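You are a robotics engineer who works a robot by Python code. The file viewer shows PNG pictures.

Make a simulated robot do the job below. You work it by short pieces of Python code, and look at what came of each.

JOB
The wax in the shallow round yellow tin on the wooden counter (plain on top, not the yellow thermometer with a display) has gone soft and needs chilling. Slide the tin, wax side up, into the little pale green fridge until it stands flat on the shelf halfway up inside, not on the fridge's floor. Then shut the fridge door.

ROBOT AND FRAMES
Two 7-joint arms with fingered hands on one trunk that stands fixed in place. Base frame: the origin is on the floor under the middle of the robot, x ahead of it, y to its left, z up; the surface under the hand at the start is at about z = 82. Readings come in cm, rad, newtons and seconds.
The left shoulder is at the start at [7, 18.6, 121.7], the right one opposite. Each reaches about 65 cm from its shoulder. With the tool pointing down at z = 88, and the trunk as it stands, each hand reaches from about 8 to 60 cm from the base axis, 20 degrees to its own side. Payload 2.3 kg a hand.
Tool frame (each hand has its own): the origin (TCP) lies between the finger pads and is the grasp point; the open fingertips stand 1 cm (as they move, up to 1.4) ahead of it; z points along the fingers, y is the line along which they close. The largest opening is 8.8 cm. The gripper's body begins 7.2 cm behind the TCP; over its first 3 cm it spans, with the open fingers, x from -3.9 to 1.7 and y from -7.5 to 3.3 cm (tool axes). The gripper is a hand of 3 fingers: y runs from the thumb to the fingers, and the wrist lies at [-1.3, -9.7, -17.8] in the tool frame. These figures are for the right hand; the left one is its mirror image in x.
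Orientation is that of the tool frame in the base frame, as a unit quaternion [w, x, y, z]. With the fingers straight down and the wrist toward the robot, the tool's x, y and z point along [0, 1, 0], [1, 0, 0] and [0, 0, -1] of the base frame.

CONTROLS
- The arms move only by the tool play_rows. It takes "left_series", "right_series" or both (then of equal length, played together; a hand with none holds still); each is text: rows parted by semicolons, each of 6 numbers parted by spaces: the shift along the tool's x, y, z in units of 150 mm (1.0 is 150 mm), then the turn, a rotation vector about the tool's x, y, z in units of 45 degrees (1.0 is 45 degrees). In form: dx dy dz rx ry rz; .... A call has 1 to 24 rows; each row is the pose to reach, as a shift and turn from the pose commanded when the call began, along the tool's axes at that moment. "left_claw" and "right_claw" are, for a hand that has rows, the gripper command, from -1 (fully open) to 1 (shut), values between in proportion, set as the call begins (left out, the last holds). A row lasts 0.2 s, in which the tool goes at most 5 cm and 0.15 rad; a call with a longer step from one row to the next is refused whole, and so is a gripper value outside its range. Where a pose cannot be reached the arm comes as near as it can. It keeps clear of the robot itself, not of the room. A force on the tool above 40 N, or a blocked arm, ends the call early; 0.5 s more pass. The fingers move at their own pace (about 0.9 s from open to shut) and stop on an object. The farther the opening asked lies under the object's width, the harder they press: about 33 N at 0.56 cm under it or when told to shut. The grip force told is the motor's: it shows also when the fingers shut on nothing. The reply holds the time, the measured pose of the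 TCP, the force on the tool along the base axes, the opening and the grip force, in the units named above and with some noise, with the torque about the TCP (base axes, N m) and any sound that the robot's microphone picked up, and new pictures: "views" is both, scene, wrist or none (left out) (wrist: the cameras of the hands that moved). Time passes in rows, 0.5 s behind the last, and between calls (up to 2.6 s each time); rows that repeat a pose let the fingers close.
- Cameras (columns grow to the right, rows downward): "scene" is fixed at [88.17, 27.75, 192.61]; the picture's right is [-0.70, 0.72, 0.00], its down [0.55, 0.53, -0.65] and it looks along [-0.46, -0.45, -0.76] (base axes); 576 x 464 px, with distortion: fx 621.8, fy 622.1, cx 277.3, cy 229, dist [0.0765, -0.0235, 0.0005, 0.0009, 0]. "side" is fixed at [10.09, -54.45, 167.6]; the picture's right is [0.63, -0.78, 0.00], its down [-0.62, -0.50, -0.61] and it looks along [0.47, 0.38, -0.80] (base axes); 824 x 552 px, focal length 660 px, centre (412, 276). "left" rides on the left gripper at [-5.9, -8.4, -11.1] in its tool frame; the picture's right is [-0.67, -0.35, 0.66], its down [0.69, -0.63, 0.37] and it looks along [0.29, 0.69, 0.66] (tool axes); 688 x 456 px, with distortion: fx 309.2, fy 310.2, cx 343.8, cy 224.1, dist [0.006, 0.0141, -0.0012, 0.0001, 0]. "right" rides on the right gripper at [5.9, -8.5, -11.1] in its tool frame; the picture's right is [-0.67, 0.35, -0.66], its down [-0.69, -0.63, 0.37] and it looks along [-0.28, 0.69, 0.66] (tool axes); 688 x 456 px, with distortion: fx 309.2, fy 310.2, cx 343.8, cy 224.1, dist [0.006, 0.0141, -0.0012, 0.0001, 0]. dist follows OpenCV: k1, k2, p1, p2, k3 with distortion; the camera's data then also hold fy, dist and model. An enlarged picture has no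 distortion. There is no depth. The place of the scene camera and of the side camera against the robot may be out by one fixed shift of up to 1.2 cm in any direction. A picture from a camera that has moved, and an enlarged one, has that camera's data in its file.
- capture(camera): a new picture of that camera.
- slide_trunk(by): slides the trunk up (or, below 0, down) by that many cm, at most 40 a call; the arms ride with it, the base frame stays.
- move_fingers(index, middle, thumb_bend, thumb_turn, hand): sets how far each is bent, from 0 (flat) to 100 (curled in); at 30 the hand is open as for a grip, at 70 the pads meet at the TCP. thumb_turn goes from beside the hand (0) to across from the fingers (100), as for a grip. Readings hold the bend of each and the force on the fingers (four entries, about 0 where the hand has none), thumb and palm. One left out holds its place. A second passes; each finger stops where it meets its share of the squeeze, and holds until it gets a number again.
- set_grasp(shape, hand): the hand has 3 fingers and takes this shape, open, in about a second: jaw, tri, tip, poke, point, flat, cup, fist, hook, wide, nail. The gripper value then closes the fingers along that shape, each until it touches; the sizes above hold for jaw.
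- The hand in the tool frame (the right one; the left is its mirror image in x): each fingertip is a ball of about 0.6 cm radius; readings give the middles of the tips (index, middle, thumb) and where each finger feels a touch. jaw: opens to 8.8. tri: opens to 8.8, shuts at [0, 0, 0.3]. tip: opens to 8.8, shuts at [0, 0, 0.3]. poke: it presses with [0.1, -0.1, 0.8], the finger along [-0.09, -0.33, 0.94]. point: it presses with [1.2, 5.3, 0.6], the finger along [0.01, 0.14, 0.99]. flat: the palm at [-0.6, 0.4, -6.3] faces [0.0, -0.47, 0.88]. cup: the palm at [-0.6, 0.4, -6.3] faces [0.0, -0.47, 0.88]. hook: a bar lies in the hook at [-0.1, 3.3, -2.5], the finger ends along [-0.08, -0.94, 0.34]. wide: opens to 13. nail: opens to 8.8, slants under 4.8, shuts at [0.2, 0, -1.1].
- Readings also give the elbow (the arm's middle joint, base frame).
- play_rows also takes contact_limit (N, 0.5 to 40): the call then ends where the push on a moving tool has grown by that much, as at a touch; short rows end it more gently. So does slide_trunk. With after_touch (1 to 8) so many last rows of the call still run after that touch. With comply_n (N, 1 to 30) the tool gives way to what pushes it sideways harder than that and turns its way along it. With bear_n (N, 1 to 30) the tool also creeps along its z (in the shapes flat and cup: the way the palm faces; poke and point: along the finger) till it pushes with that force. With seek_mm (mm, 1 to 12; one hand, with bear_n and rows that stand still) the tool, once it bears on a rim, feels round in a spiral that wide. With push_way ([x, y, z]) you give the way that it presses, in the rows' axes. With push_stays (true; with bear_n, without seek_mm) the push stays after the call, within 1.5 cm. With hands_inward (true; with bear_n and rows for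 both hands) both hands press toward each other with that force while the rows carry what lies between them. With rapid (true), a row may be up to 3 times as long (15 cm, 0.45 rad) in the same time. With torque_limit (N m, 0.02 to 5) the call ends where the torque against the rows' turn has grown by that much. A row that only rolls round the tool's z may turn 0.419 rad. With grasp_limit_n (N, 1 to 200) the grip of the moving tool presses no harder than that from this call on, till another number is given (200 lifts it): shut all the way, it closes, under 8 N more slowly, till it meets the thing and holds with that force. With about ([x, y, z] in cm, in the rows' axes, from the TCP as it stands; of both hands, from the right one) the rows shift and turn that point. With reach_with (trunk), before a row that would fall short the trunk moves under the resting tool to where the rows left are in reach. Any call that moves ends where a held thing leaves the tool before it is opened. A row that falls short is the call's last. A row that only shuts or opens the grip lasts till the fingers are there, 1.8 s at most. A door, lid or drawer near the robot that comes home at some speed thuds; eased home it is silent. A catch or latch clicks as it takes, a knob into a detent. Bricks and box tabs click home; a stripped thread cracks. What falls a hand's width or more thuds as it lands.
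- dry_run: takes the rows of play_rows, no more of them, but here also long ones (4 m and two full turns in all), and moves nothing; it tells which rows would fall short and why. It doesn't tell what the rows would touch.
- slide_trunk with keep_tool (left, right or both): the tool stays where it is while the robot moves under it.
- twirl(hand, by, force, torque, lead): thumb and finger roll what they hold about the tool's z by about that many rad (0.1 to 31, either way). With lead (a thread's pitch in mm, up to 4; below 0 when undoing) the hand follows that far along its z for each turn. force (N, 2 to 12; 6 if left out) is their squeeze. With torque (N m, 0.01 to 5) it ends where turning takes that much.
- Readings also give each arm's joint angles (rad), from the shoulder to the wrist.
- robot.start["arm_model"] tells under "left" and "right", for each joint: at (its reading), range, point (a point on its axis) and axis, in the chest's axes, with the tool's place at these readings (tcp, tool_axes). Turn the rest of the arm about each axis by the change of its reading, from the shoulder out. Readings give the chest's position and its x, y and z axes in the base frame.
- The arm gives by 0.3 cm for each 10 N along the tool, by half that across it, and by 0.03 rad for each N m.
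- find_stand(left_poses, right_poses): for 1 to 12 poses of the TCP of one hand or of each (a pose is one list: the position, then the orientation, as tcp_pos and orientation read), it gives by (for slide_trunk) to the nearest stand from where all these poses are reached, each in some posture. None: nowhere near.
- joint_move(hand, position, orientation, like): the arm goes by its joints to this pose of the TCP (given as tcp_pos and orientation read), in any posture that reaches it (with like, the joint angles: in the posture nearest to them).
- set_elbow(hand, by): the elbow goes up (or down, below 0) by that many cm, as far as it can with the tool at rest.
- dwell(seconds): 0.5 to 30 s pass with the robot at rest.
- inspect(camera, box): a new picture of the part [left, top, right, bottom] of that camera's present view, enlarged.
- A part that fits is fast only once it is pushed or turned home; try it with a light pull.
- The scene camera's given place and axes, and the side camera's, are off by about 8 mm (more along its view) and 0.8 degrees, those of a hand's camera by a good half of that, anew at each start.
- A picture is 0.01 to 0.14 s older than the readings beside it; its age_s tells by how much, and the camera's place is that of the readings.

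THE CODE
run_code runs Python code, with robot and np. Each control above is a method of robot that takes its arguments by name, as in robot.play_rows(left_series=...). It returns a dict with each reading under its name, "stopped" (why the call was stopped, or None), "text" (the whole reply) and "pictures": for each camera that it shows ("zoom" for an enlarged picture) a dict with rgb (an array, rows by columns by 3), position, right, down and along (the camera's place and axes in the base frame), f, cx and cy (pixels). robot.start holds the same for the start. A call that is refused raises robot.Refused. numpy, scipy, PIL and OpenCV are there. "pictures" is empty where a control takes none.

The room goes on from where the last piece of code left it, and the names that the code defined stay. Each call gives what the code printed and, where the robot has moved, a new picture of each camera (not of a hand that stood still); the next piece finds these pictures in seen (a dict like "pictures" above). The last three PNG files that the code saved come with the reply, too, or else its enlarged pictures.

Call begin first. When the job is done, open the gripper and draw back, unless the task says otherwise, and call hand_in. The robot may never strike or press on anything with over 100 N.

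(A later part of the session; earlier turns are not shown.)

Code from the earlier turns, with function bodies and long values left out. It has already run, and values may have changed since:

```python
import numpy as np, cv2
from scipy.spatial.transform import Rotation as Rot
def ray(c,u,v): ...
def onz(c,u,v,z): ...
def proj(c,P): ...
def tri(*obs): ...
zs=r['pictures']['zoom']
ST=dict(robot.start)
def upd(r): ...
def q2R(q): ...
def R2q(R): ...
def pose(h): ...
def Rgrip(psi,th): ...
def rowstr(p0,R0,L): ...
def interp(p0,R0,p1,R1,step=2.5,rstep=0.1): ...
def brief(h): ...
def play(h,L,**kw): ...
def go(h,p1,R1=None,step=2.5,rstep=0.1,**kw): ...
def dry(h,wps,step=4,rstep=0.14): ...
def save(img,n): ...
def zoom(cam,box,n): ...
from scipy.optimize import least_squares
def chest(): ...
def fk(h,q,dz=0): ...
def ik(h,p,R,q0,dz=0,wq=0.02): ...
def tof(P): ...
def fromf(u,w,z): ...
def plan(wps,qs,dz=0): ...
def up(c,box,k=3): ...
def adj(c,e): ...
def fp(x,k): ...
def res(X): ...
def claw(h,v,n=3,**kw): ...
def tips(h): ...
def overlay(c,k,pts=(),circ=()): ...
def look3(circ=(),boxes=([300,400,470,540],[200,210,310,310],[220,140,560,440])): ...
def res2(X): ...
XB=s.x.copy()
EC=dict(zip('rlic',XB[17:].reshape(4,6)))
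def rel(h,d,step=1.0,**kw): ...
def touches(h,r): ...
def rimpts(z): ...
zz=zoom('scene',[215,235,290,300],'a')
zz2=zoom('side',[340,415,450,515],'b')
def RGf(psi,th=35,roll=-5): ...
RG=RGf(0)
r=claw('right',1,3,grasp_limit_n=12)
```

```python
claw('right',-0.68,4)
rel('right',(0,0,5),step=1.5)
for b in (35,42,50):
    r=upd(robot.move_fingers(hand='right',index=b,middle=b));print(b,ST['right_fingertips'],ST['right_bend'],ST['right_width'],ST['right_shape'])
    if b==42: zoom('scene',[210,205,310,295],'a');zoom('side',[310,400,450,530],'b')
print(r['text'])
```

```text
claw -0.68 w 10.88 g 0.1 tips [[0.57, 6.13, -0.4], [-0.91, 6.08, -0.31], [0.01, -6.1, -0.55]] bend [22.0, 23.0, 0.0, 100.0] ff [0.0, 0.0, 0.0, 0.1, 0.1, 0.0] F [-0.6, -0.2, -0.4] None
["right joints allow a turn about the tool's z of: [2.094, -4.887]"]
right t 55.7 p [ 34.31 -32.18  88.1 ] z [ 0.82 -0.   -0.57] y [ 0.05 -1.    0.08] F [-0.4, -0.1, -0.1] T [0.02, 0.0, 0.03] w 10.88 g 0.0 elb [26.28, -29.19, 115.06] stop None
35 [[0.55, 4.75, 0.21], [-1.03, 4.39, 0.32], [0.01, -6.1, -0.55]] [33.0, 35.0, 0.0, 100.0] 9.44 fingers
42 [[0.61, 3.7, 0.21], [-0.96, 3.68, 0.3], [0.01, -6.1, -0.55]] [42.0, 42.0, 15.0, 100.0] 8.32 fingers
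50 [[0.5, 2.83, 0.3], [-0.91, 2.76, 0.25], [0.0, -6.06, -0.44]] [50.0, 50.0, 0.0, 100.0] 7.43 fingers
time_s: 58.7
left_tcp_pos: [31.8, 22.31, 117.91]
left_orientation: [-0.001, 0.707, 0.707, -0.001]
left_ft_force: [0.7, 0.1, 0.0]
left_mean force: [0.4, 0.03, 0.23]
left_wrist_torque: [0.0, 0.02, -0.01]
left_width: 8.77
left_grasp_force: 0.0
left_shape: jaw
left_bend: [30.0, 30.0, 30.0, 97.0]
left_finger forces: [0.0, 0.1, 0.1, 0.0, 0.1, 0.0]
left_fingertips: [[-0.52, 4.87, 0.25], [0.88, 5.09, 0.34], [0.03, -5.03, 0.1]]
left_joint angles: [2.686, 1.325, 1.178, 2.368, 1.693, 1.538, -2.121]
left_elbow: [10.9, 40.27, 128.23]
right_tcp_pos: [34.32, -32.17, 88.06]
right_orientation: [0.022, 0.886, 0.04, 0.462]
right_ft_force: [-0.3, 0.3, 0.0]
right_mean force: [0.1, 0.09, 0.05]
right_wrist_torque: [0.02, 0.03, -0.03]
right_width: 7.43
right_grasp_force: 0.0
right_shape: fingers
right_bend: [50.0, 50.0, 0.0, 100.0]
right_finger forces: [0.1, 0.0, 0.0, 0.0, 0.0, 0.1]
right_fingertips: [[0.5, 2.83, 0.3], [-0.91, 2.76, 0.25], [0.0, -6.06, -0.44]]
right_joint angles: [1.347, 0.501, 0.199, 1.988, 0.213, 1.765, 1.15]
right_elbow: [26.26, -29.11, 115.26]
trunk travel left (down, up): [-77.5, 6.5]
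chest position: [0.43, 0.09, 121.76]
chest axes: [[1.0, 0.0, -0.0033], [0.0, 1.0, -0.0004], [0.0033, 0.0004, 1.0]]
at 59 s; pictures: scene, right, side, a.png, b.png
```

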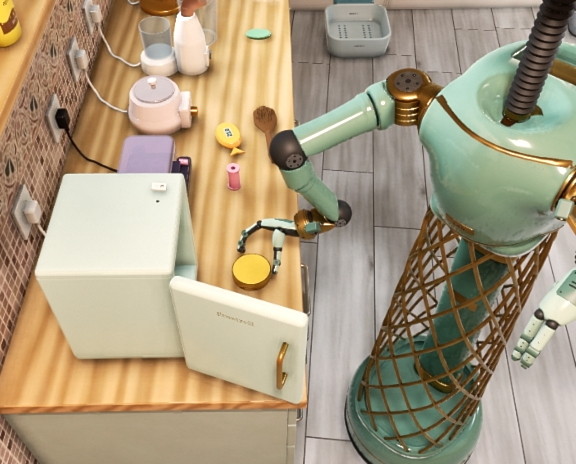

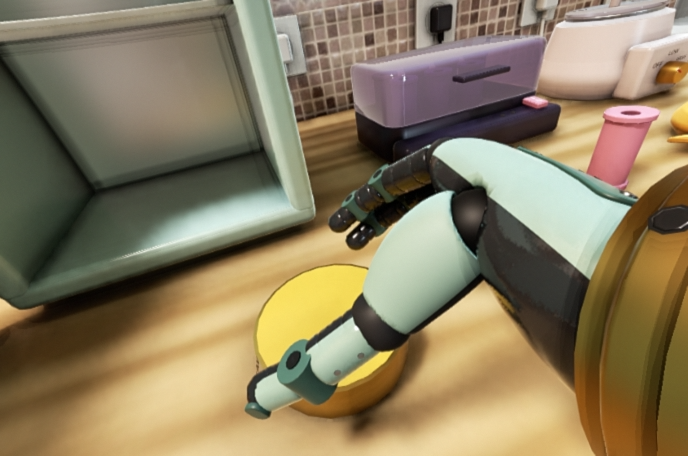

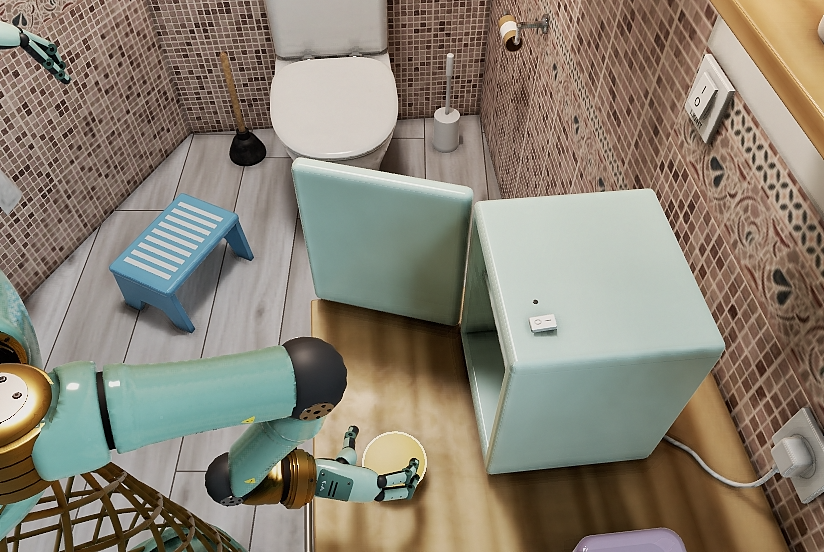

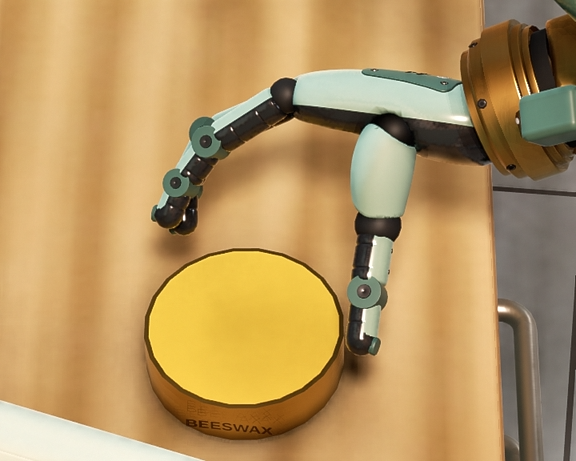

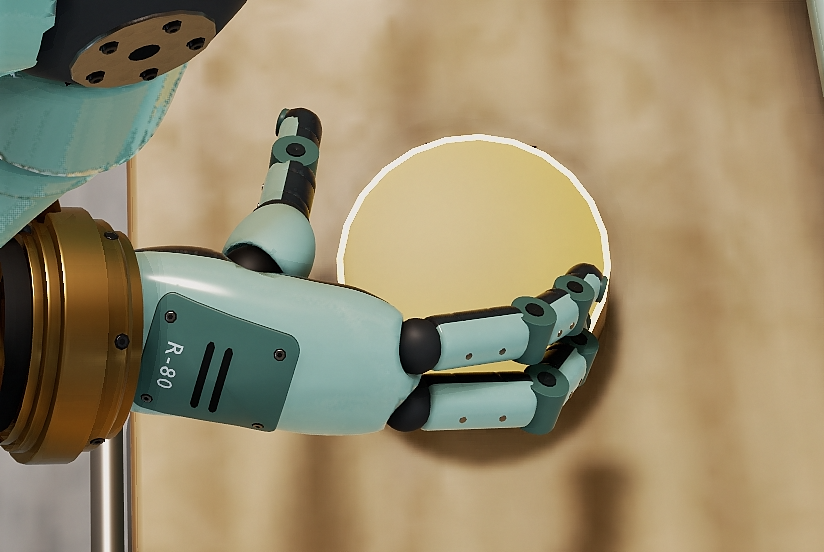

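```python
upd(robot.set_grasp(shape='wide',hand='right'))
claw('right',-0.55,4)
RG=RGf(0,35,-6)
go('right',(35.05,-31.9,86),RG,step=1)
go('right',(35.05,-31.9,83.35),RG,step=0.3,contact_limit=3)
print(tips('right'))
r=go('right',(35.05,-32.6,83.35),RG,step=0.2,contact_limit=3);touches('right',r)
r=upd(robot.move_fingers(hand='right',index=60,middle=60));touches('right',r);brief('right');print(ST['right_finger forces'],ST['right_fingertips'],ST['right_bend']);print(tips('right'))
Zs=look3([(34.9,-31.75,XB[11],XB[12])])
```

```text
claw -0.55 w 9.95 g 0.1 tips [[0.54, 5.63, -0.12], [-0.92, 5.52, -0.01], [0.0, -5.63, -0.25]] bend [26.0, 26.0, 7.0, 98.0] ff [0.1, 0.0, 0.0, 0.0, 0.1, 0.0] F [0.1, -0.4, 0.8] None
["right joints allow a turn about the tool's z of: [6.283, -4.887]"]
right t 62.7 p [ 35.22 -31.69  86.23] z [ 0.82  0.   -0.58] y [ 0.06 -1.    0.08] F [-0.3, -0.5, 0.4] T [0.03, 0.03, 0.0] w 9.96 g 0.0 elb [26.39, -28.29, 113.81] stop None
["right joints allow a turn about the tool's z of: [4.887, -4.189]"]
right t 65.1 p [ 34.92 -31.92  83.  ] z [ 0.82 -0.   -0.58] y [ 0.06 -0.99  0.09] F [0.3, -0.4, 0.4] T [0.0, 0.03, 0.04] w 9.96 g 0.0 elb [25.32, -27.73, 111.24] stop None
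[[ 35.46 -37.46  84.01]
 [ 34.7  -37.51  82.75]
 [ 34.4  -26.26  82.71]]
["right joints allow a turn about the tool's z of: [4.887, -4.363]"]
right t 66.4 p [ 34.97 -32.61  83.62] z [ 0.82  0.   -0.57] y [ 0.07 -0.99  0.09] F [0.1, 0.1, 0.6] T [-0.03, 0.01, -0.03] w 9.96 g 0.0 elb [25.4, -27.93, 111.49] stop None
touch [None, None, [-0.03, -4.43, -2.2]]
    [ 32.85 -28.22  84.46]
touch [[0.61, 3.18, 0.37], [-0.86, 3.08, 0.32], [0.0, -4.63, -2.23]]
    [ 35.96 -35.77  84.17]
    [ 35.07 -35.84  82.99]
    [ 32.95 -28.09  84.47]
right t 67.7 p [ 35.09 -32.68  83.6 ] z [ 0.82  0.   -0.57] y [ 0.07 -0.99  0.09] F [-0.2, -0.5, 0.5] T [-0.03, 0.01, 0.0] w 7.78 g 6.4 elb [25.4, -27.93, 111.49] stop None
[4.2, 2.8, 0.0, 0.1, 6.3, 0.0] [[0.57, 3.39, 0.39], [-1.0, 3.44, 0.37], [-0.03, -5.87, -0.31]] [44.0, 43.0, 1.0, 98.0]
[[ 35.97 -35.98  84.14]
 [ 35.06 -36.21  82.88]
 [ 34.42 -26.85  83.23]]
at 68 s; pictures: scene, right, side, a.png, b.png, c.png
```

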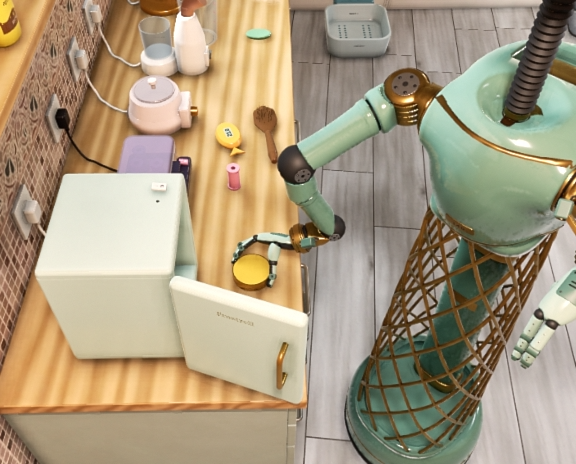

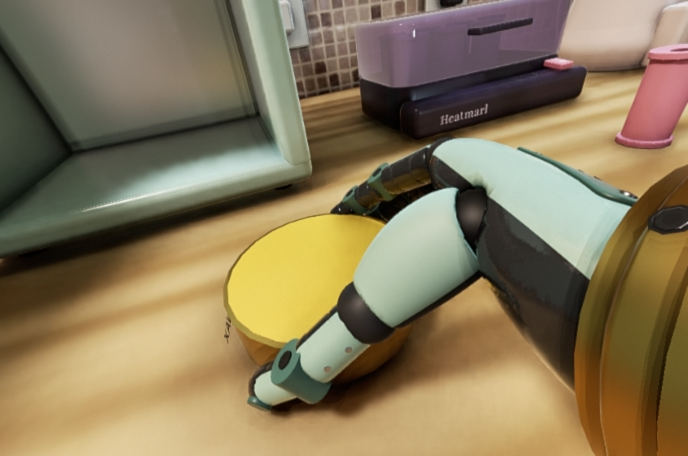

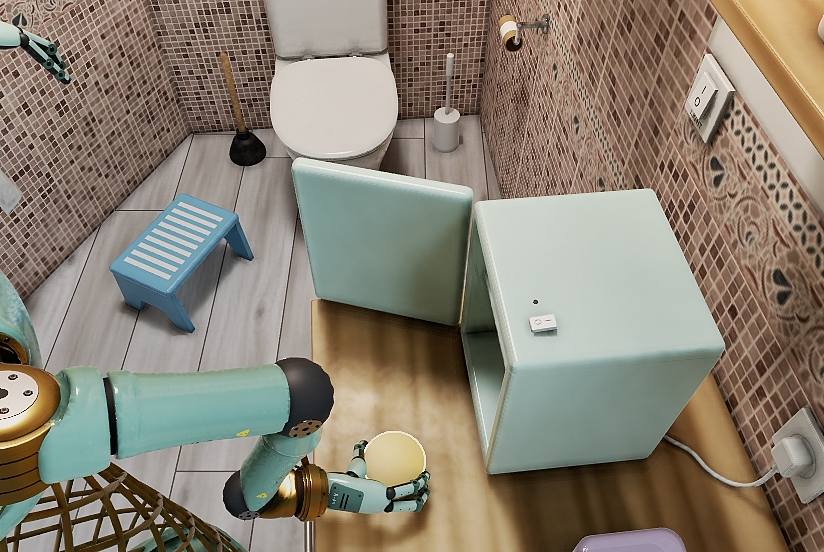

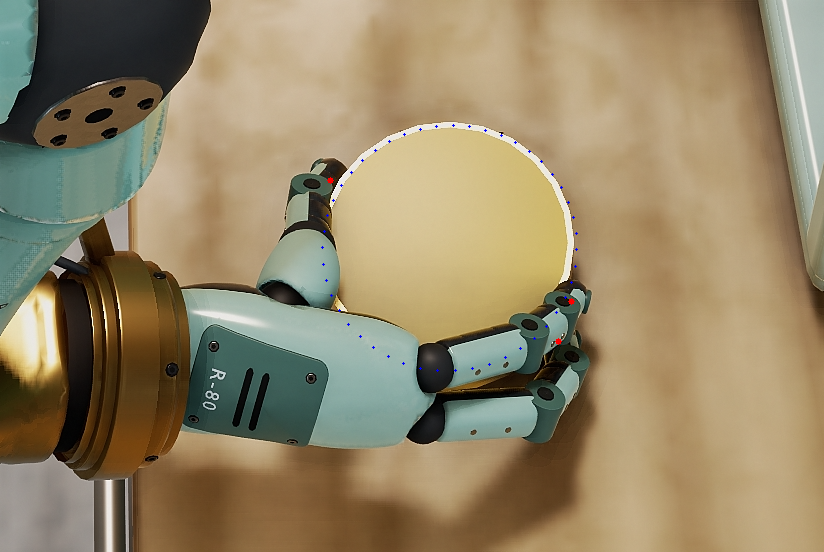

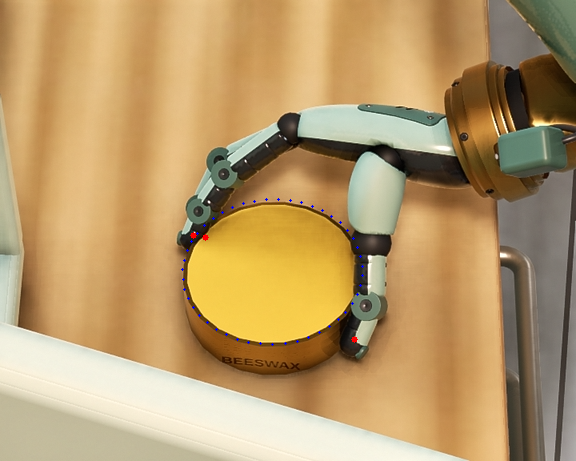

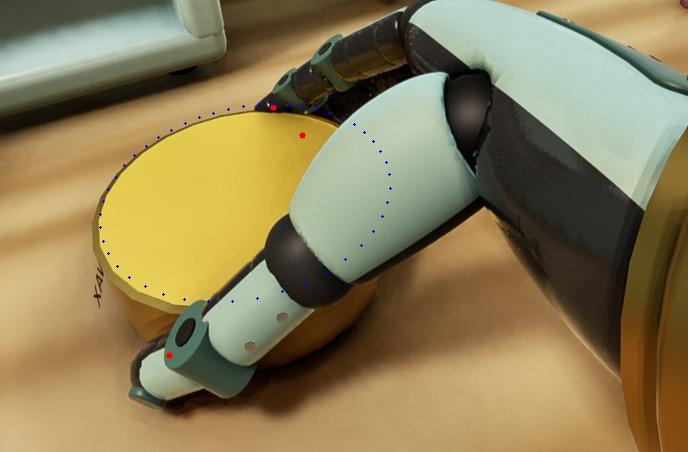

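```python
CMD={}
def sync(h): CMD[h]=pose(h)
def play(h,L,quiet=False,**kw):
    while L:
        p0,R0=CMD[h]
        r=upd(robot.play_rows(**{h+'_series':rowstr(p0,R0,L[:24])},**kw)); CMD[h]=L[:24][-1]; L=L[24:]
        ex=[l for l in r['text'].split('\n') if not l.startswith(('left','right','time_s','chest','trunk travel'))]
        if ex: print(ex)
        if r['stopped']: sync(h);break
    if not quiet: brief(h)
    return r
def go(h,p1,R1=None,step=2.5,rstep=0.1,**kw):
    p0,R0=CMD[h]
    return play(h,interp(p0,R0,np.array(p1,float),R0 if R1 is None else R1,step,rstep),**kw)
def rel(h,d,step=1.0,**kw):
    p,R=CMD[h];return go(h,p+np.array(d,float),R,step=step,**kw)
upd(robot.move_fingers(hand='right',index=34,middle=34))
sync('right');sync('left')
RG=RGf(0,30,-7.5)
r=go('right',(35.3,-32.55,83.3),RG,step=0.15,rstep=0.02,contact_limit=3,grasp_limit_n=22);touches('right',r);print(tips('right'))
r=upd(robot.move_fingers(hand='right',index=62,middle=62));touches('right',r);brief('right');print(ST['right_finger forces'],ST['right_fingertips'],ST['right_bend']);print(tips('right'))
```

```text
["stopped in row 5 (right hand): the force on the tool changed by as much as was asked; the commanded pose now lies on the row's line, as far along as the tool got"]
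right t 70.8 p [ 35.27 -32.47  83.23] z [ 0.86  0.   -0.51] y [ 0.07 -0.99  0.11] F [-0.5, -0.3, -0.1] T [-0.05, 0.02, 0.04] w 8.86 g 0.4 elb [24.62, -27.74, 109.73] stop stopped in row 5 (right hand): the force on the tool changed by as much as was asked; the commanded pose now lies on the row's line, as far along as the tool got
touch [None, None, [0.18, -3.9, -2.66]]
    [ 32.8  -28.58  84.29]
[[ 36.04 -36.7   83.92]
 [ 35.46 -36.99  82.77]
 [ 34.59 -26.65  82.7 ]]
touch [None, [-1.13, 2.96, 0.84], [0.24, -4.5, -2.49]]
    [ 35.57 -35.71  82.37]
    [ 32.88 -28.14  84.4 ]
right t 71.9 p [ 35.21 -32.63  83.43] z [ 0.86  0.   -0.51] y [ 0.07 -0.99  0.11] F [-0.1, -0.8, 2.9] T [-0.15, -0.04, 0.04] w 8.06 g 6.0 elb [24.65, -27.39, 110.1] stop None
[0.1, 7.1, 0.1, 0.1, 4.5, 0.0] [[0.65, 3.58, 0.47], [-0.97, 3.31, 0.59], [0.06, -5.96, -0.22]] [41.0, 45.0, 17.0, 99.0]
[[ 36.19 -36.09  84.15]
 [ 35.46 -36.04  82.68]
 [ 34.64 -26.71  82.92]]
at 72 s; pictures: scene, right, side
```

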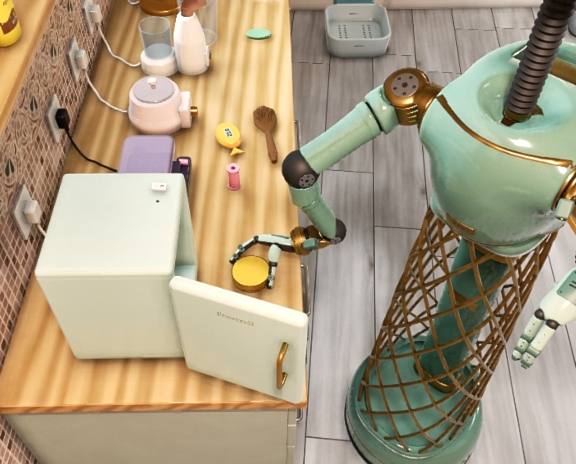

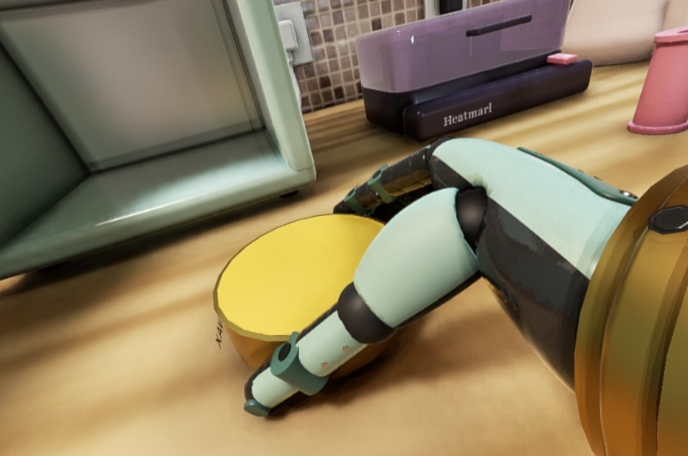

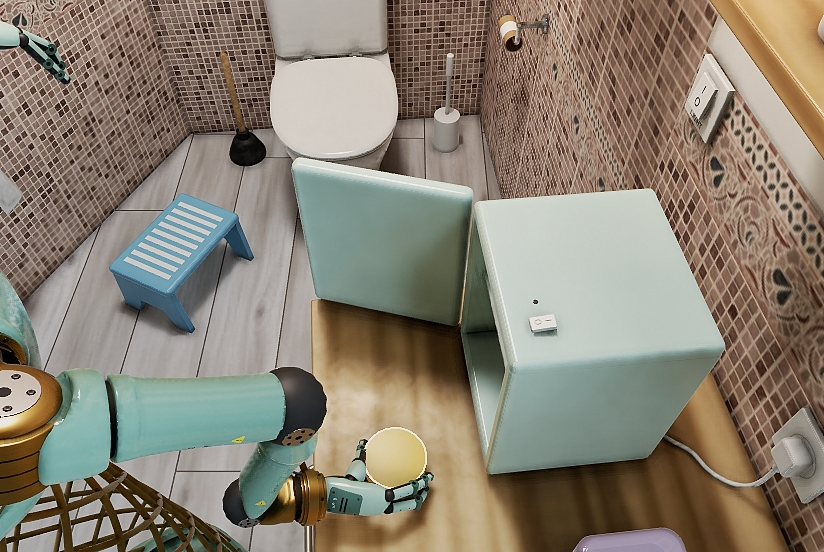

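```python
upd(robot.move_fingers(hand='right',index=26,middle=26))
sync('right')
rel('right',(-0.3,0.6,0.4),step=0.4)
def waxmask(z):
    im=cv2.GaussianBlur(z['rgb'],(0,0),1.0);h=cv2.cvtColor(im,cv2.COLOR_RGB2HSV).astype(int)
    m=((h[...,0]>=20)&(h[...,0]<=32)&(h[...,1]>135)&(h[...,2]>150)).astype(np.uint8)
    m=cv2.morphologyEx(m,cv2.MORPH_OPEN,np.ones((5,5)))
    cs,_=cv2.findContours(m,cv2.RETR_EXTERNAL,cv2.CHAIN_APPROX_NONE);return max(cs,key=cv2.contourArea)[::6,0].astype(float)
def findtin(z,k,zt,r=4.0):
    c=adj(z,EC[k]);P=np.array([onz(c,u,v,zt)[:2] for u,v in waxmask(z)])
    s=least_squares(lambda x:np.linalg.norm(P-x[:2],axis=1)-x[2],np.r_[P.mean(0),r],loss='cauchy',f_scale=0.04);return s.x,np.mean(abs(s.fun)<0.08)
zz=zoom('scene',[215,235,290,305],'a');c1=findtin(zz,'c',XB[11]);print(c1,'ref',findtin(zs,'c',XB[11]))
zr=zoom('right',[190,170,450,400],'b');c2=findtin(zr,'r',XB[11]);print(c2)
save(overlay(zz,'c',tips('right'),[(c1[0][0],c1[0][1],XB[11],XB[12])]),'a');save(overlay(zr,'r',tips('right'),[(c1[0][0],c1[0][1],XB[11],XB[12])]),'b')
```

```text
right t 74.0 p [ 34.78 -32.01  83.72] z [ 0.86  0.   -0.51] y [ 0.07 -0.99  0.11] F [0.9, -0.7, -0.3] T [-0.02, 0.02, -0.02] w 9.71 g 0.1 elb [24.58, -27.42, 110.39] stop None
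(array([ 35.62, -31.7 ,   3.97]), np.float64(1.0)) ref (array([ 34.41, -31.84,   3.97]), np.float64(1.0))
(array([ 35.68, -31.66,   4.03]), np.float64(0.5692307692307692))
at 74 s; pictures: scene, right, side, a.png, b.png
```

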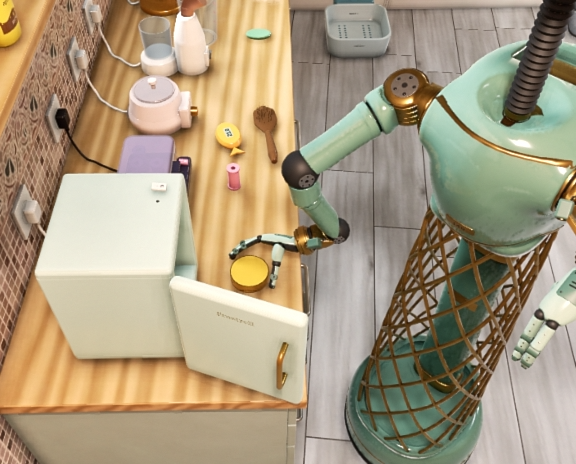

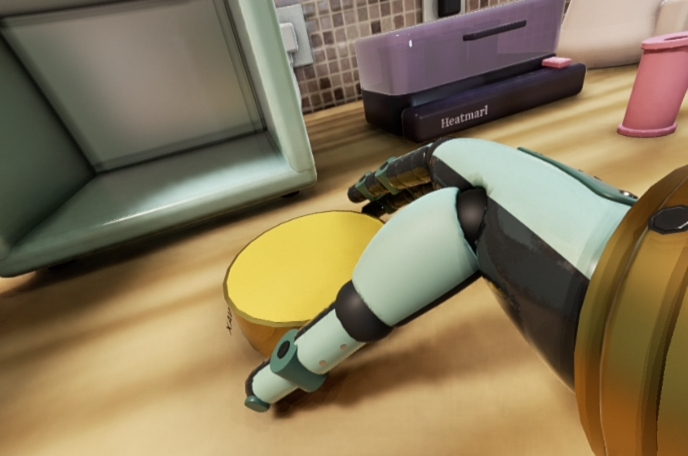

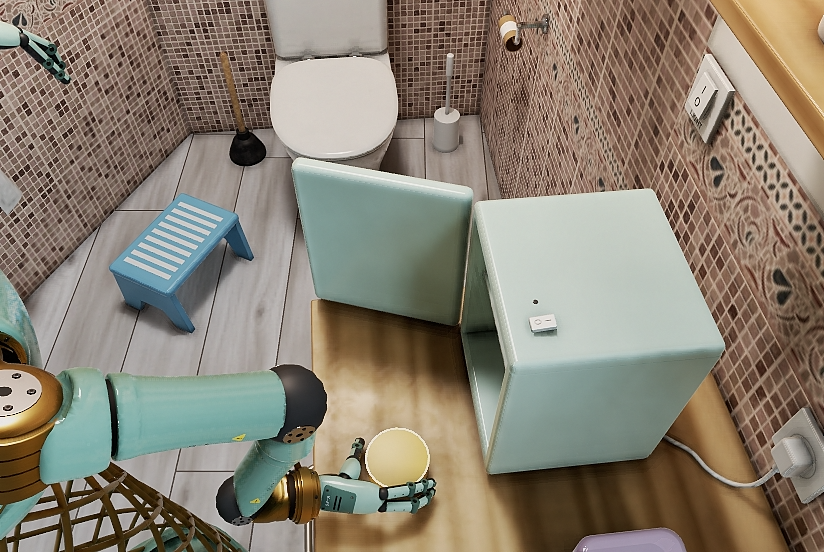

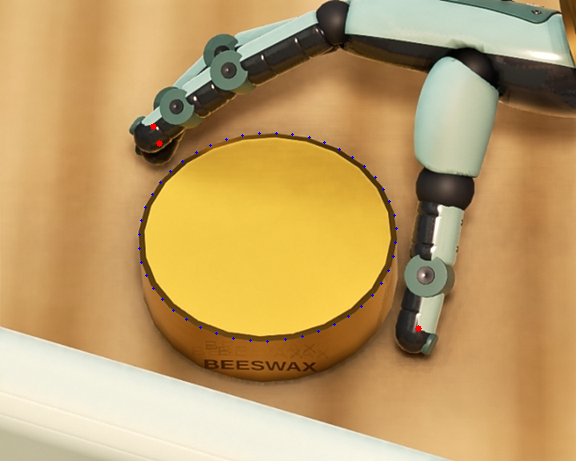

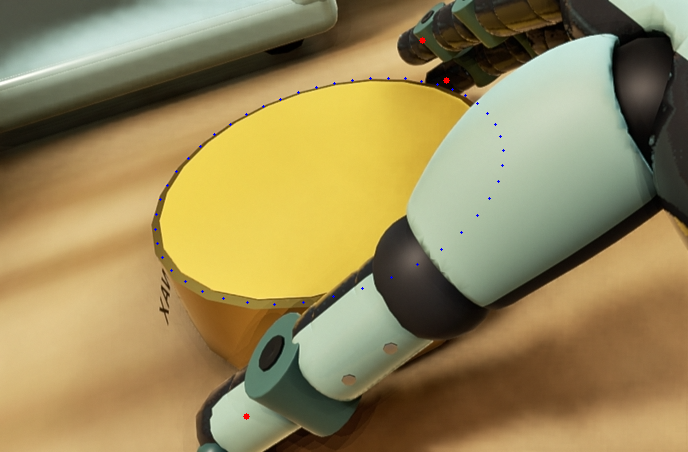

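```python
upd(robot.set_grasp(shape='wide',hand='right'))
RG=RGf(0,33,-6)
go('right',(35.5,-32.0,83.7),RG,step=0.3,rstep=0.02)
claw('right',-0.45,4)
r=go('right',(35.5,-32.2,83.35),RG,step=0.15,rstep=0.02,grasp_limit_n=14);touches('right',r);print(tips('right'))
r=upd(robot.move_fingers(hand='right',index=60,middle=60));touches('right',r);brief('right');print(ST['right_finger forces'],ST['right_fingertips'],ST['right_bend']);print(tips('right'))
Zs=look3([(35.64,-31.68,XB[11],XB[12])])
```

```text
right t 75.8 p [ 35.57 -32.05  83.71] z [ 0.84 -0.   -0.55] y [ 0.06 -0.99  0.09] F [0.0, 0.6, -0.6] T [-0.02, -0.02, -0.01] w 12.94 g 0.0 elb [25.53, -27.78, 111.55] stop None
claw -0.45 w 9.46 g 0.1 tips [[0.47, 5.28, -0.04], [-0.89, 5.28, 0.15], [0.02, -5.26, -0.03]] bend [29.0, 28.0, 38.0, 97.0] ff [0.0, 0.0, 0.1, 0.0, 0.0, 0.1] F [-0.5, 0.5, 0.0] None
right t 78.4 p [ 35.46 -32.16  83.55] z [ 0.84  0.   -0.54] y [ 0.06 -0.99  0.09] F [-0.8, 0.1, -0.7] T [0.0, 0.02, -0.04] w 9.47 g 0.1 elb [24.94, -27.7, 110.78] stop None
touch None
[[ 35.99 -37.36  84.42]
 [ 35.41 -37.5   83.18]
 [ 35.14 -26.93  83.13]]
touch [[0.7, 3.32, 0.25], [-1.06, 3.11, 0.37], [0.22, -4.63, -2.01]]
    [ 36.23 -35.41  84.31]
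    [ 35.36 -35.38  82.76]
    [ 33.62 -27.55  84.44]
right t 79.7 p [ 35.45 -32.18  83.57] z [ 0.84 -0.   -0.54] y [ 0.06 -0.99  0.09] F [-0.5, -0.6, 0.9] T [-0.07, -0.01, -0.04] w 7.79 g 10.0 elb [24.94, -27.7, 110.78] stop None
[5.4, 5.2, 0.0, 0.1, 9.8, 0.0] [[0.69, 3.59, 0.42], [-0.99, 3.47, 0.4], [0.03, -5.8, -0.25]] [41.0, 43.0, 16.0, 99.0]
[[ 36.38 -35.68  84.23]
 [ 35.45 -35.73  82.83]
 [ 34.93 -26.41  83.22]]
at 80 s; pictures: scene, right, side, a.png, b.png, c.png
```

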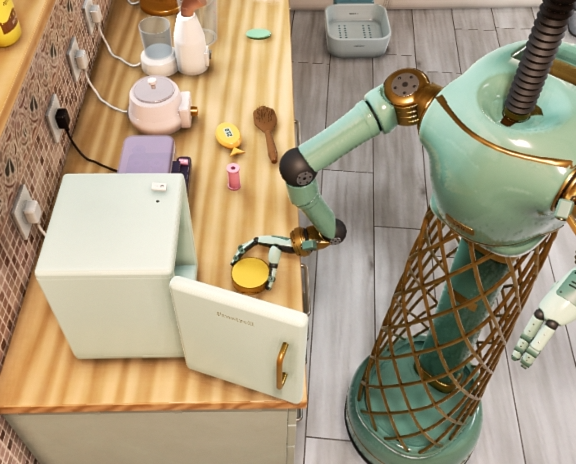

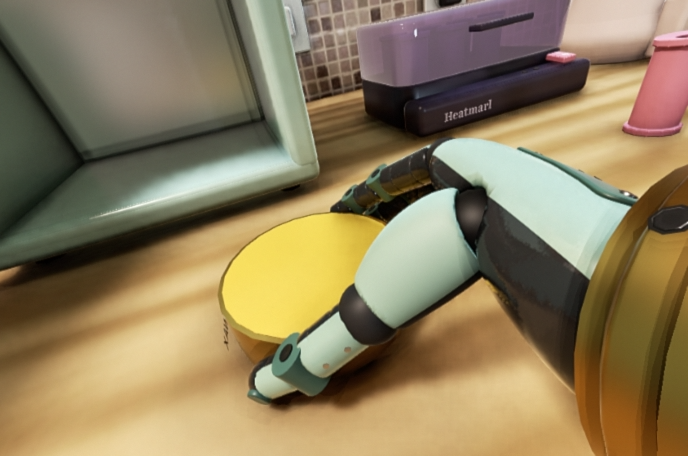

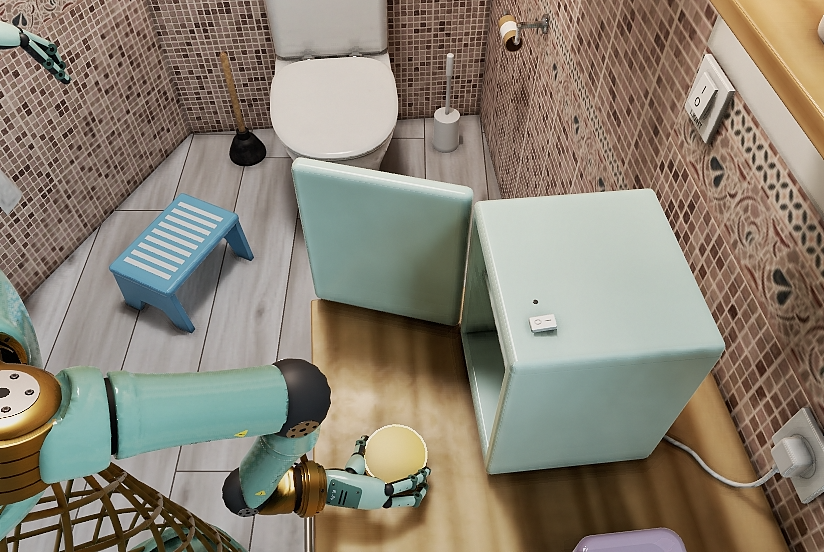

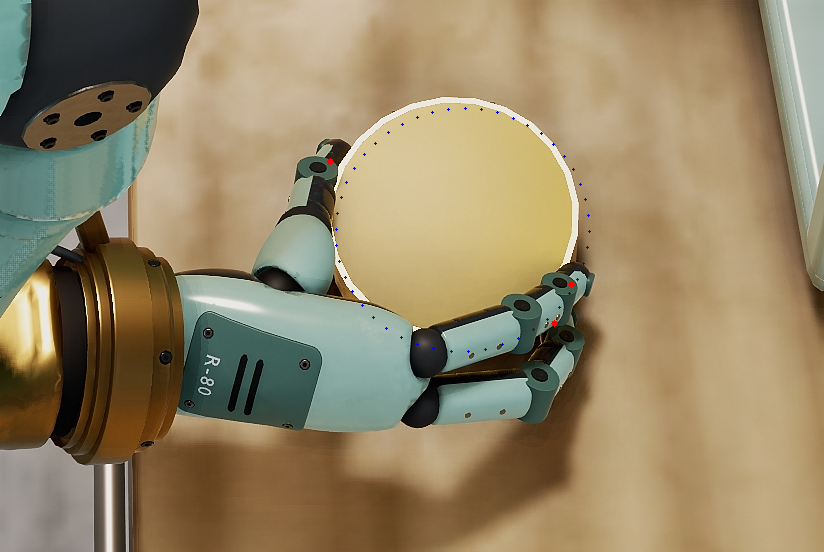

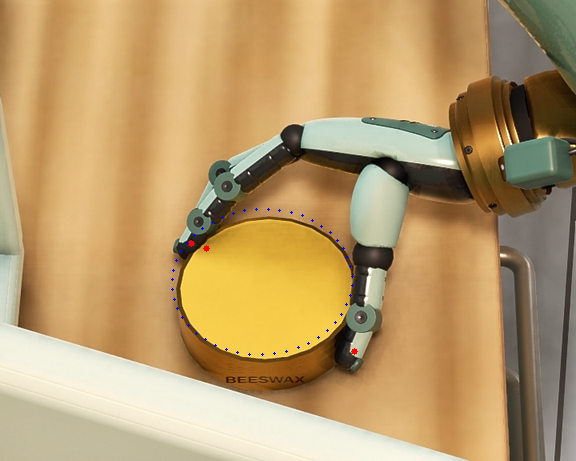

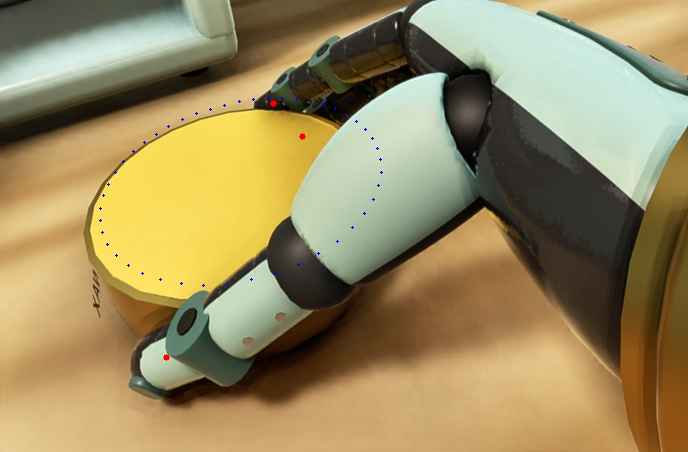

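```python
upd(robot.move_fingers(hand='right',index=30,middle=30))
RG=RGf(0,33,-7.5)
r=go('right',(35.45,-31.55,83.05),RG,step=0.15,rstep=0.02)
upd(robot.move_fingers(hand='right',thumb_bend=32));print(ST['right_fingertips'],ST['right_bend'],ST['right_finger forces']);print(tips('right'))
r=upd(robot.move_fingers(hand='right',index=60,middle=60));touches('right',r);brief('right');print(ST['right_finger forces'],ST['right_fingertips'],ST['right_bend']);print(tips('right'))
Zs=look3([(35.55,-31.3,XB[11],XB[12])]);print(findtin(Zs[1],'c',XB[11]))
```

```text
['stopped in row 5 (right hand): the held thing left the tool; the commanded pose is now the measured one']
right t 81.9 p [ 35.52 -31.9   83.27] z [ 0.84 -0.01 -0.54] y [ 0.06 -0.99  0.1 ] F [0.2, 1.2, 0.4] T [0.01, 0.01, -0.03] w 8.54 g 0.3 elb [25.38, -27.44, 110.56] stop stopped in row 5 (right hand): the held thing left the tool; the commanded pose is now the measured one
[[0.51, 5.1, 0.13], [-1.02, 5.0, 0.25], [0.03, -4.65, 0.21]] [29.0, 30.0, 32.0, 98.0] [3.8, 0.0, 0.1, 0.0, 0.9, 0.0]
[[ 36.17 -36.94  84.12]
 [ 35.43 -37.02  82.77]
 [ 35.44 -27.31  82.65]]
touch [None, [-1.11, 3.53, 0.64], [0.21, -4.16, -1.8]]
    [ 35.64 -35.53  82.35]
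    [ 33.89 -27.71  83.96]
right t 84.3 p [ 35.51 -31.89  83.25] z [ 0.84 -0.01 -0.54] y [ 0.05 -0.99  0.11] F [0.0, -0.7, 4.6] T [-0.1, -0.05, 0.01] w 8.92 g 6.1 elb [25.38, -27.44, 110.56] stop None
[0.1, 6.7, 0.0, 0.0, 4.5, 0.1] [[0.55, 4.89, 0.31], [-1.05, 3.67, 0.48], [-0.17, -5.5, -0.12]] [30.0, 42.0, 34.0, 97.0]
[[ 36.33 -36.68  84.06]
 [ 35.54 -35.66  82.51]
 [ 35.02 -26.45  82.59]]
(array([ 36.18, -31.14,   3.96]), np.float64(1.0))
at 84 s; pictures: scene, right, side, a.png, b.png, c.png
```

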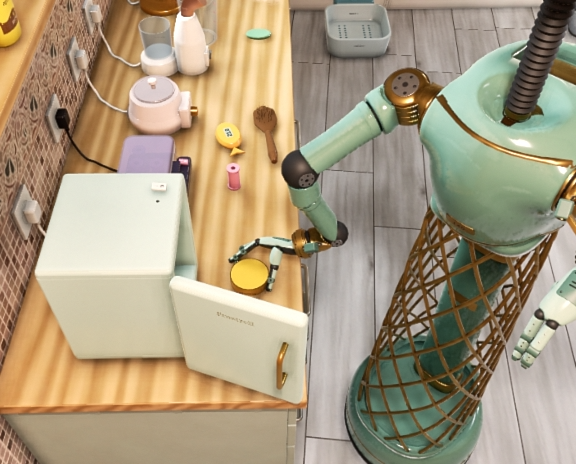

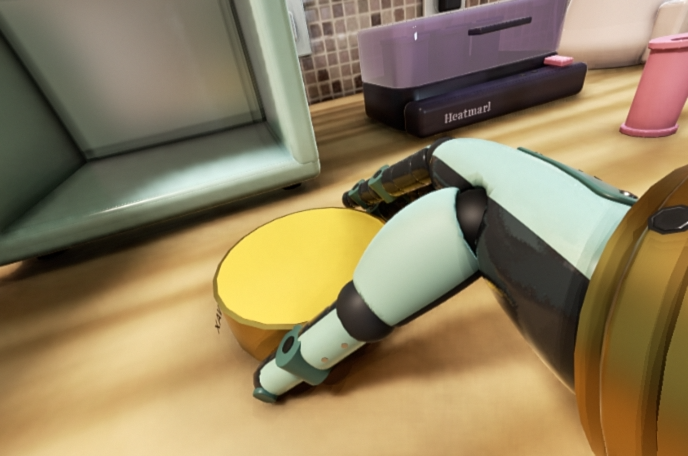

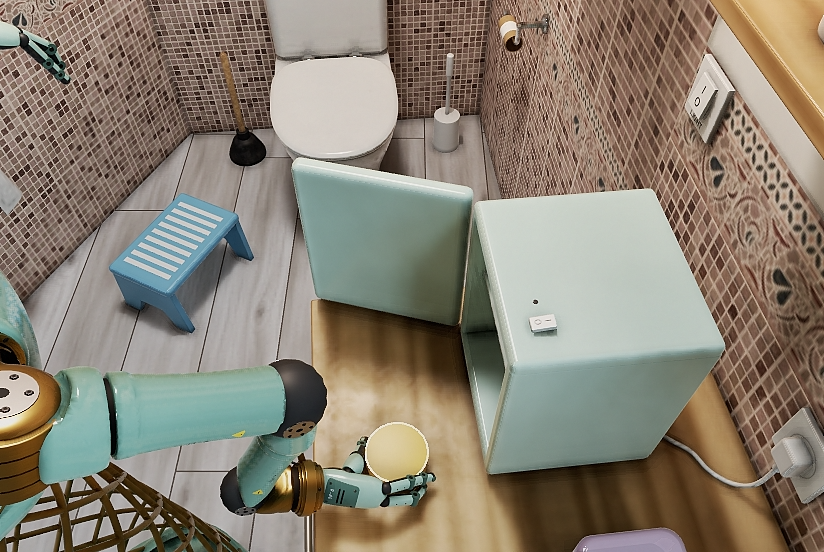

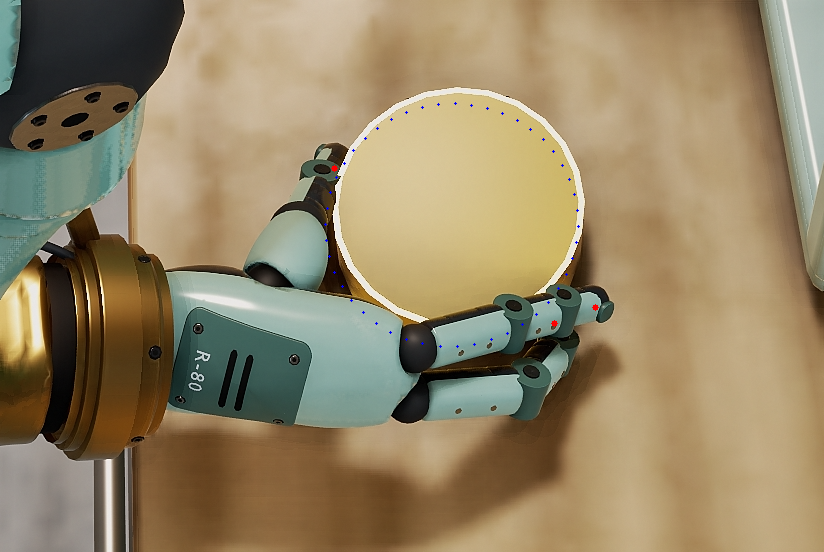

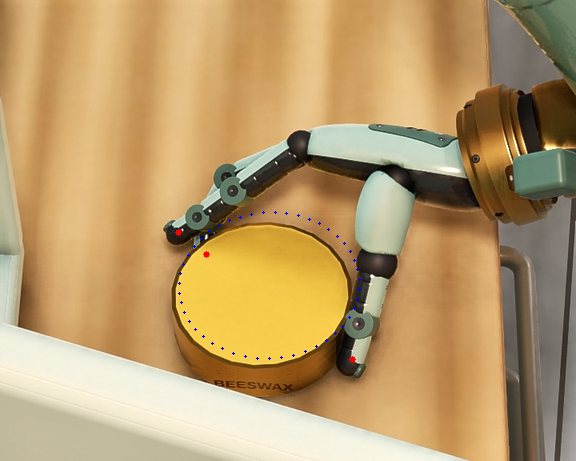

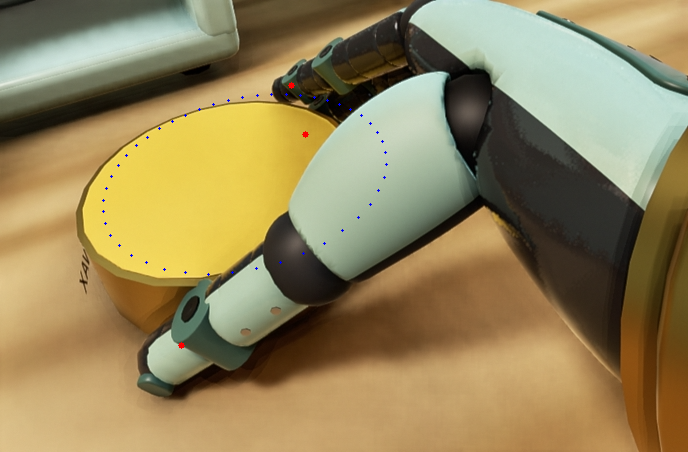

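```python
upd(robot.set_grasp(shape='wide',hand='right'))
sync('right')
RG=RGf(0,33,-9)
go('right',(36.0,-31.3,84.0),RG,step=0.3,rstep=0.02)
zz=zoom('scene',[215,235,290,305],'a');c1,q=findtin(zz,'c',XB[11]);print(c1,q)
def meas(h,n=3):
    return np.mean([upd(robot.dwell(seconds=0.5))[h+'_tcp_pos'] for i in range(n)],0)
def settle(h,tgt,it=2):
    for i in range(it):
        e=np.array(tgt)-meas(h,2)
        if np.linalg.norm(e)<0.09: break
        rel(h,e*0.85,quiet=True)
    print('settled',meas(h,2),'target',np.array(tgt))
tgt=np.array([c1[0]-0.1,c1[1]-0.4,83.35])
go('right',tgt+[0,0.25,0.3],RG,step=0.3)
claw('right',-0.45,4)
go('right',tgt,RG,step=0.15,grasp_limit_n=14);settle('right',tgt)
print(tips('right'),ST['right_finger forces'])
```

```text
right t 86.4 p [ 35.97 -31.28  83.79] z [ 0.84 -0.   -0.54] y [ 0.08 -0.99  0.13] F [-0.4, 0.0, 0.1] T [-0.02, 0.03, 0.0] w 12.98 g 0.1 elb [25.43, -26.86, 110.59] stop None
[ 36.19 -31.08   3.97] 1.0
right t 87.1 p [ 35.91 -31.24  83.57] z [ 0.84 -0.   -0.54] y [ 0.08 -0.99  0.13] F [-0.6, 0.4, -0.3] T [0.02, 0.02, 0.01] w 12.98 g 0.1 elb [25.25, -26.7, 110.27] stop None
claw -0.45 w 9.33 g 0.0 tips [[0.47, 5.02, 0.18], [-1.02, 5.29, 0.17], [0.02, -5.25, -0.09]] bend [29.0, 28.0, 38.0, 97.0] ff [0.0, 0.1, 0.0, 0.0, 0.0, 0.0] F [0.2, -0.3, -0.3] None
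right t 90.1 p [ 36.07 -31.3   83.35] z [ 0.84 -0.   -0.54] y [ 0.08 -0.99  0.13] F [0.3, -0.2, 0.4] T [0.04, -0.01, 0.03] w 9.3 g 0.1 elb [25.17, -26.81, 110.39] stop None
settled [ 36.05 -31.59  83.34] target [ 36.09 -31.48  83.35]
[[ 36.93 -36.61  84.34]
 [ 36.07 -36.99  83.06]
 [ 35.66 -26.4   82.74]] [0.0, 0.0, 0.0, 0.0, 2.3, 0.1]
at 94 s; pictures: scene, right, side, a.png
```

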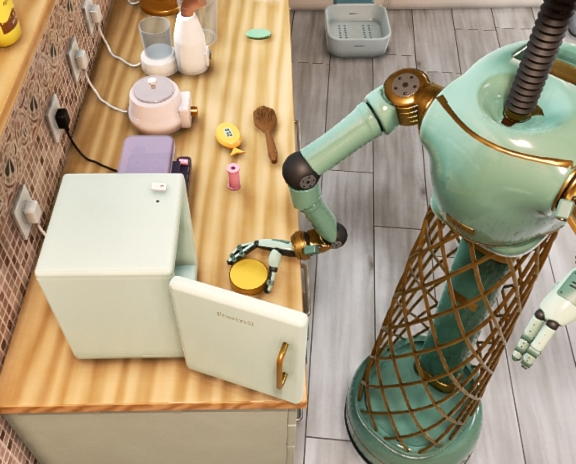

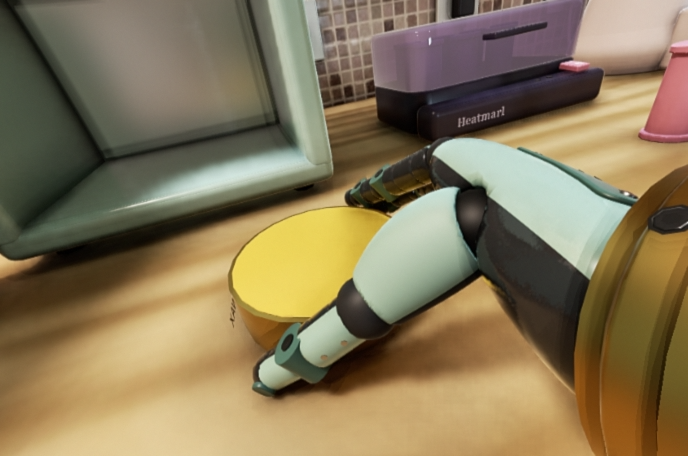

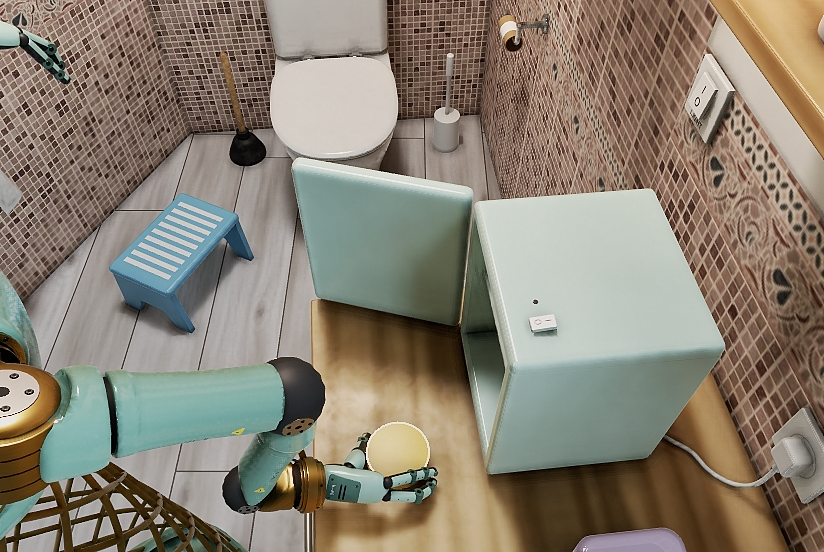

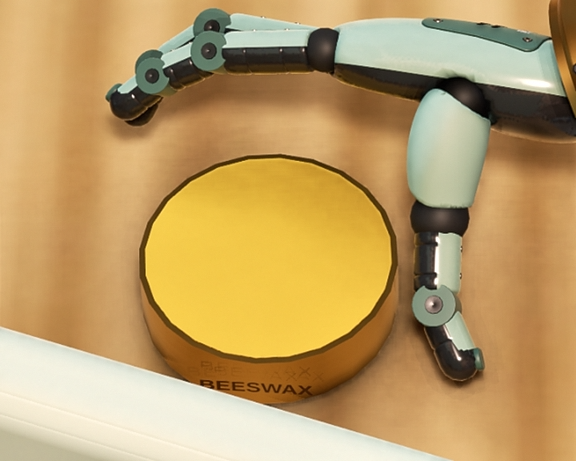

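```python
r=upd(robot.move_fingers(hand='right',index=60,middle=60));touches('right',r);brief('right');print(ST['right_finger forces'],ST['right_fingertips'],ST['right_bend']);print(tips('right'))
r=upd(robot.dwell(seconds=1));touches('right',r);print(ST['right_finger forces'],ST['right_mean force'])
Zs=look3([(36.19,-31.0,XB[11],XB[12])]);print(findtin(Zs[1],'c',XB[11]))
```

```text
touch [[0.64, 3.5, -0.07], [-0.92, 3.19, 0.39], [-0.01, -5.02, -0.24]]
    [ 36.62 -34.93  84.45]
    [ 36.15 -34.86  82.86]
    [ 35.45 -26.61  82.91]
right t 95.5 p [ 36.06 -31.57  83.43] z [ 0.84 -0.   -0.54] y [ 0.08 -0.99  0.13] F [0.2, -0.7, 2.4] T [0.05, 0.01, -0.01] w 7.87 g 8.9 elb [25.12, -27.02, 110.81] stop None
[5.3, 4.5, 0.0, 0.0, 8.9, 0.0] [[0.71, 3.89, 0.49], [-1.05, 3.58, 0.35], [-0.04, -5.4, -0.09]] [39.0, 42.0, 38.0, 97.0]
[[ 37.16 -35.31  84.26]
 [ 36.08 -35.27  82.83]
 [ 35.53 -26.24  82.75]]
touch [[0.57, 3.52, -0.12], [-0.92, 3.27, 0.4], [-0.01, -5.0, -0.21]]
    [ 36.53 -34.95  84.41]
    [ 36.16 -34.93  82.86]
    [ 35.47 -26.62  82.88]
[5.4, 4.3, 0.1, 0.0, 8.8, 0.0] [-0.07, -1.04, 1.75]
(array([ 36.37, -30.78,   3.96]), np.float64(0.9078947368421053))
at 97 s; pictures: scene, right, side, a.png, b.png, c.png
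```

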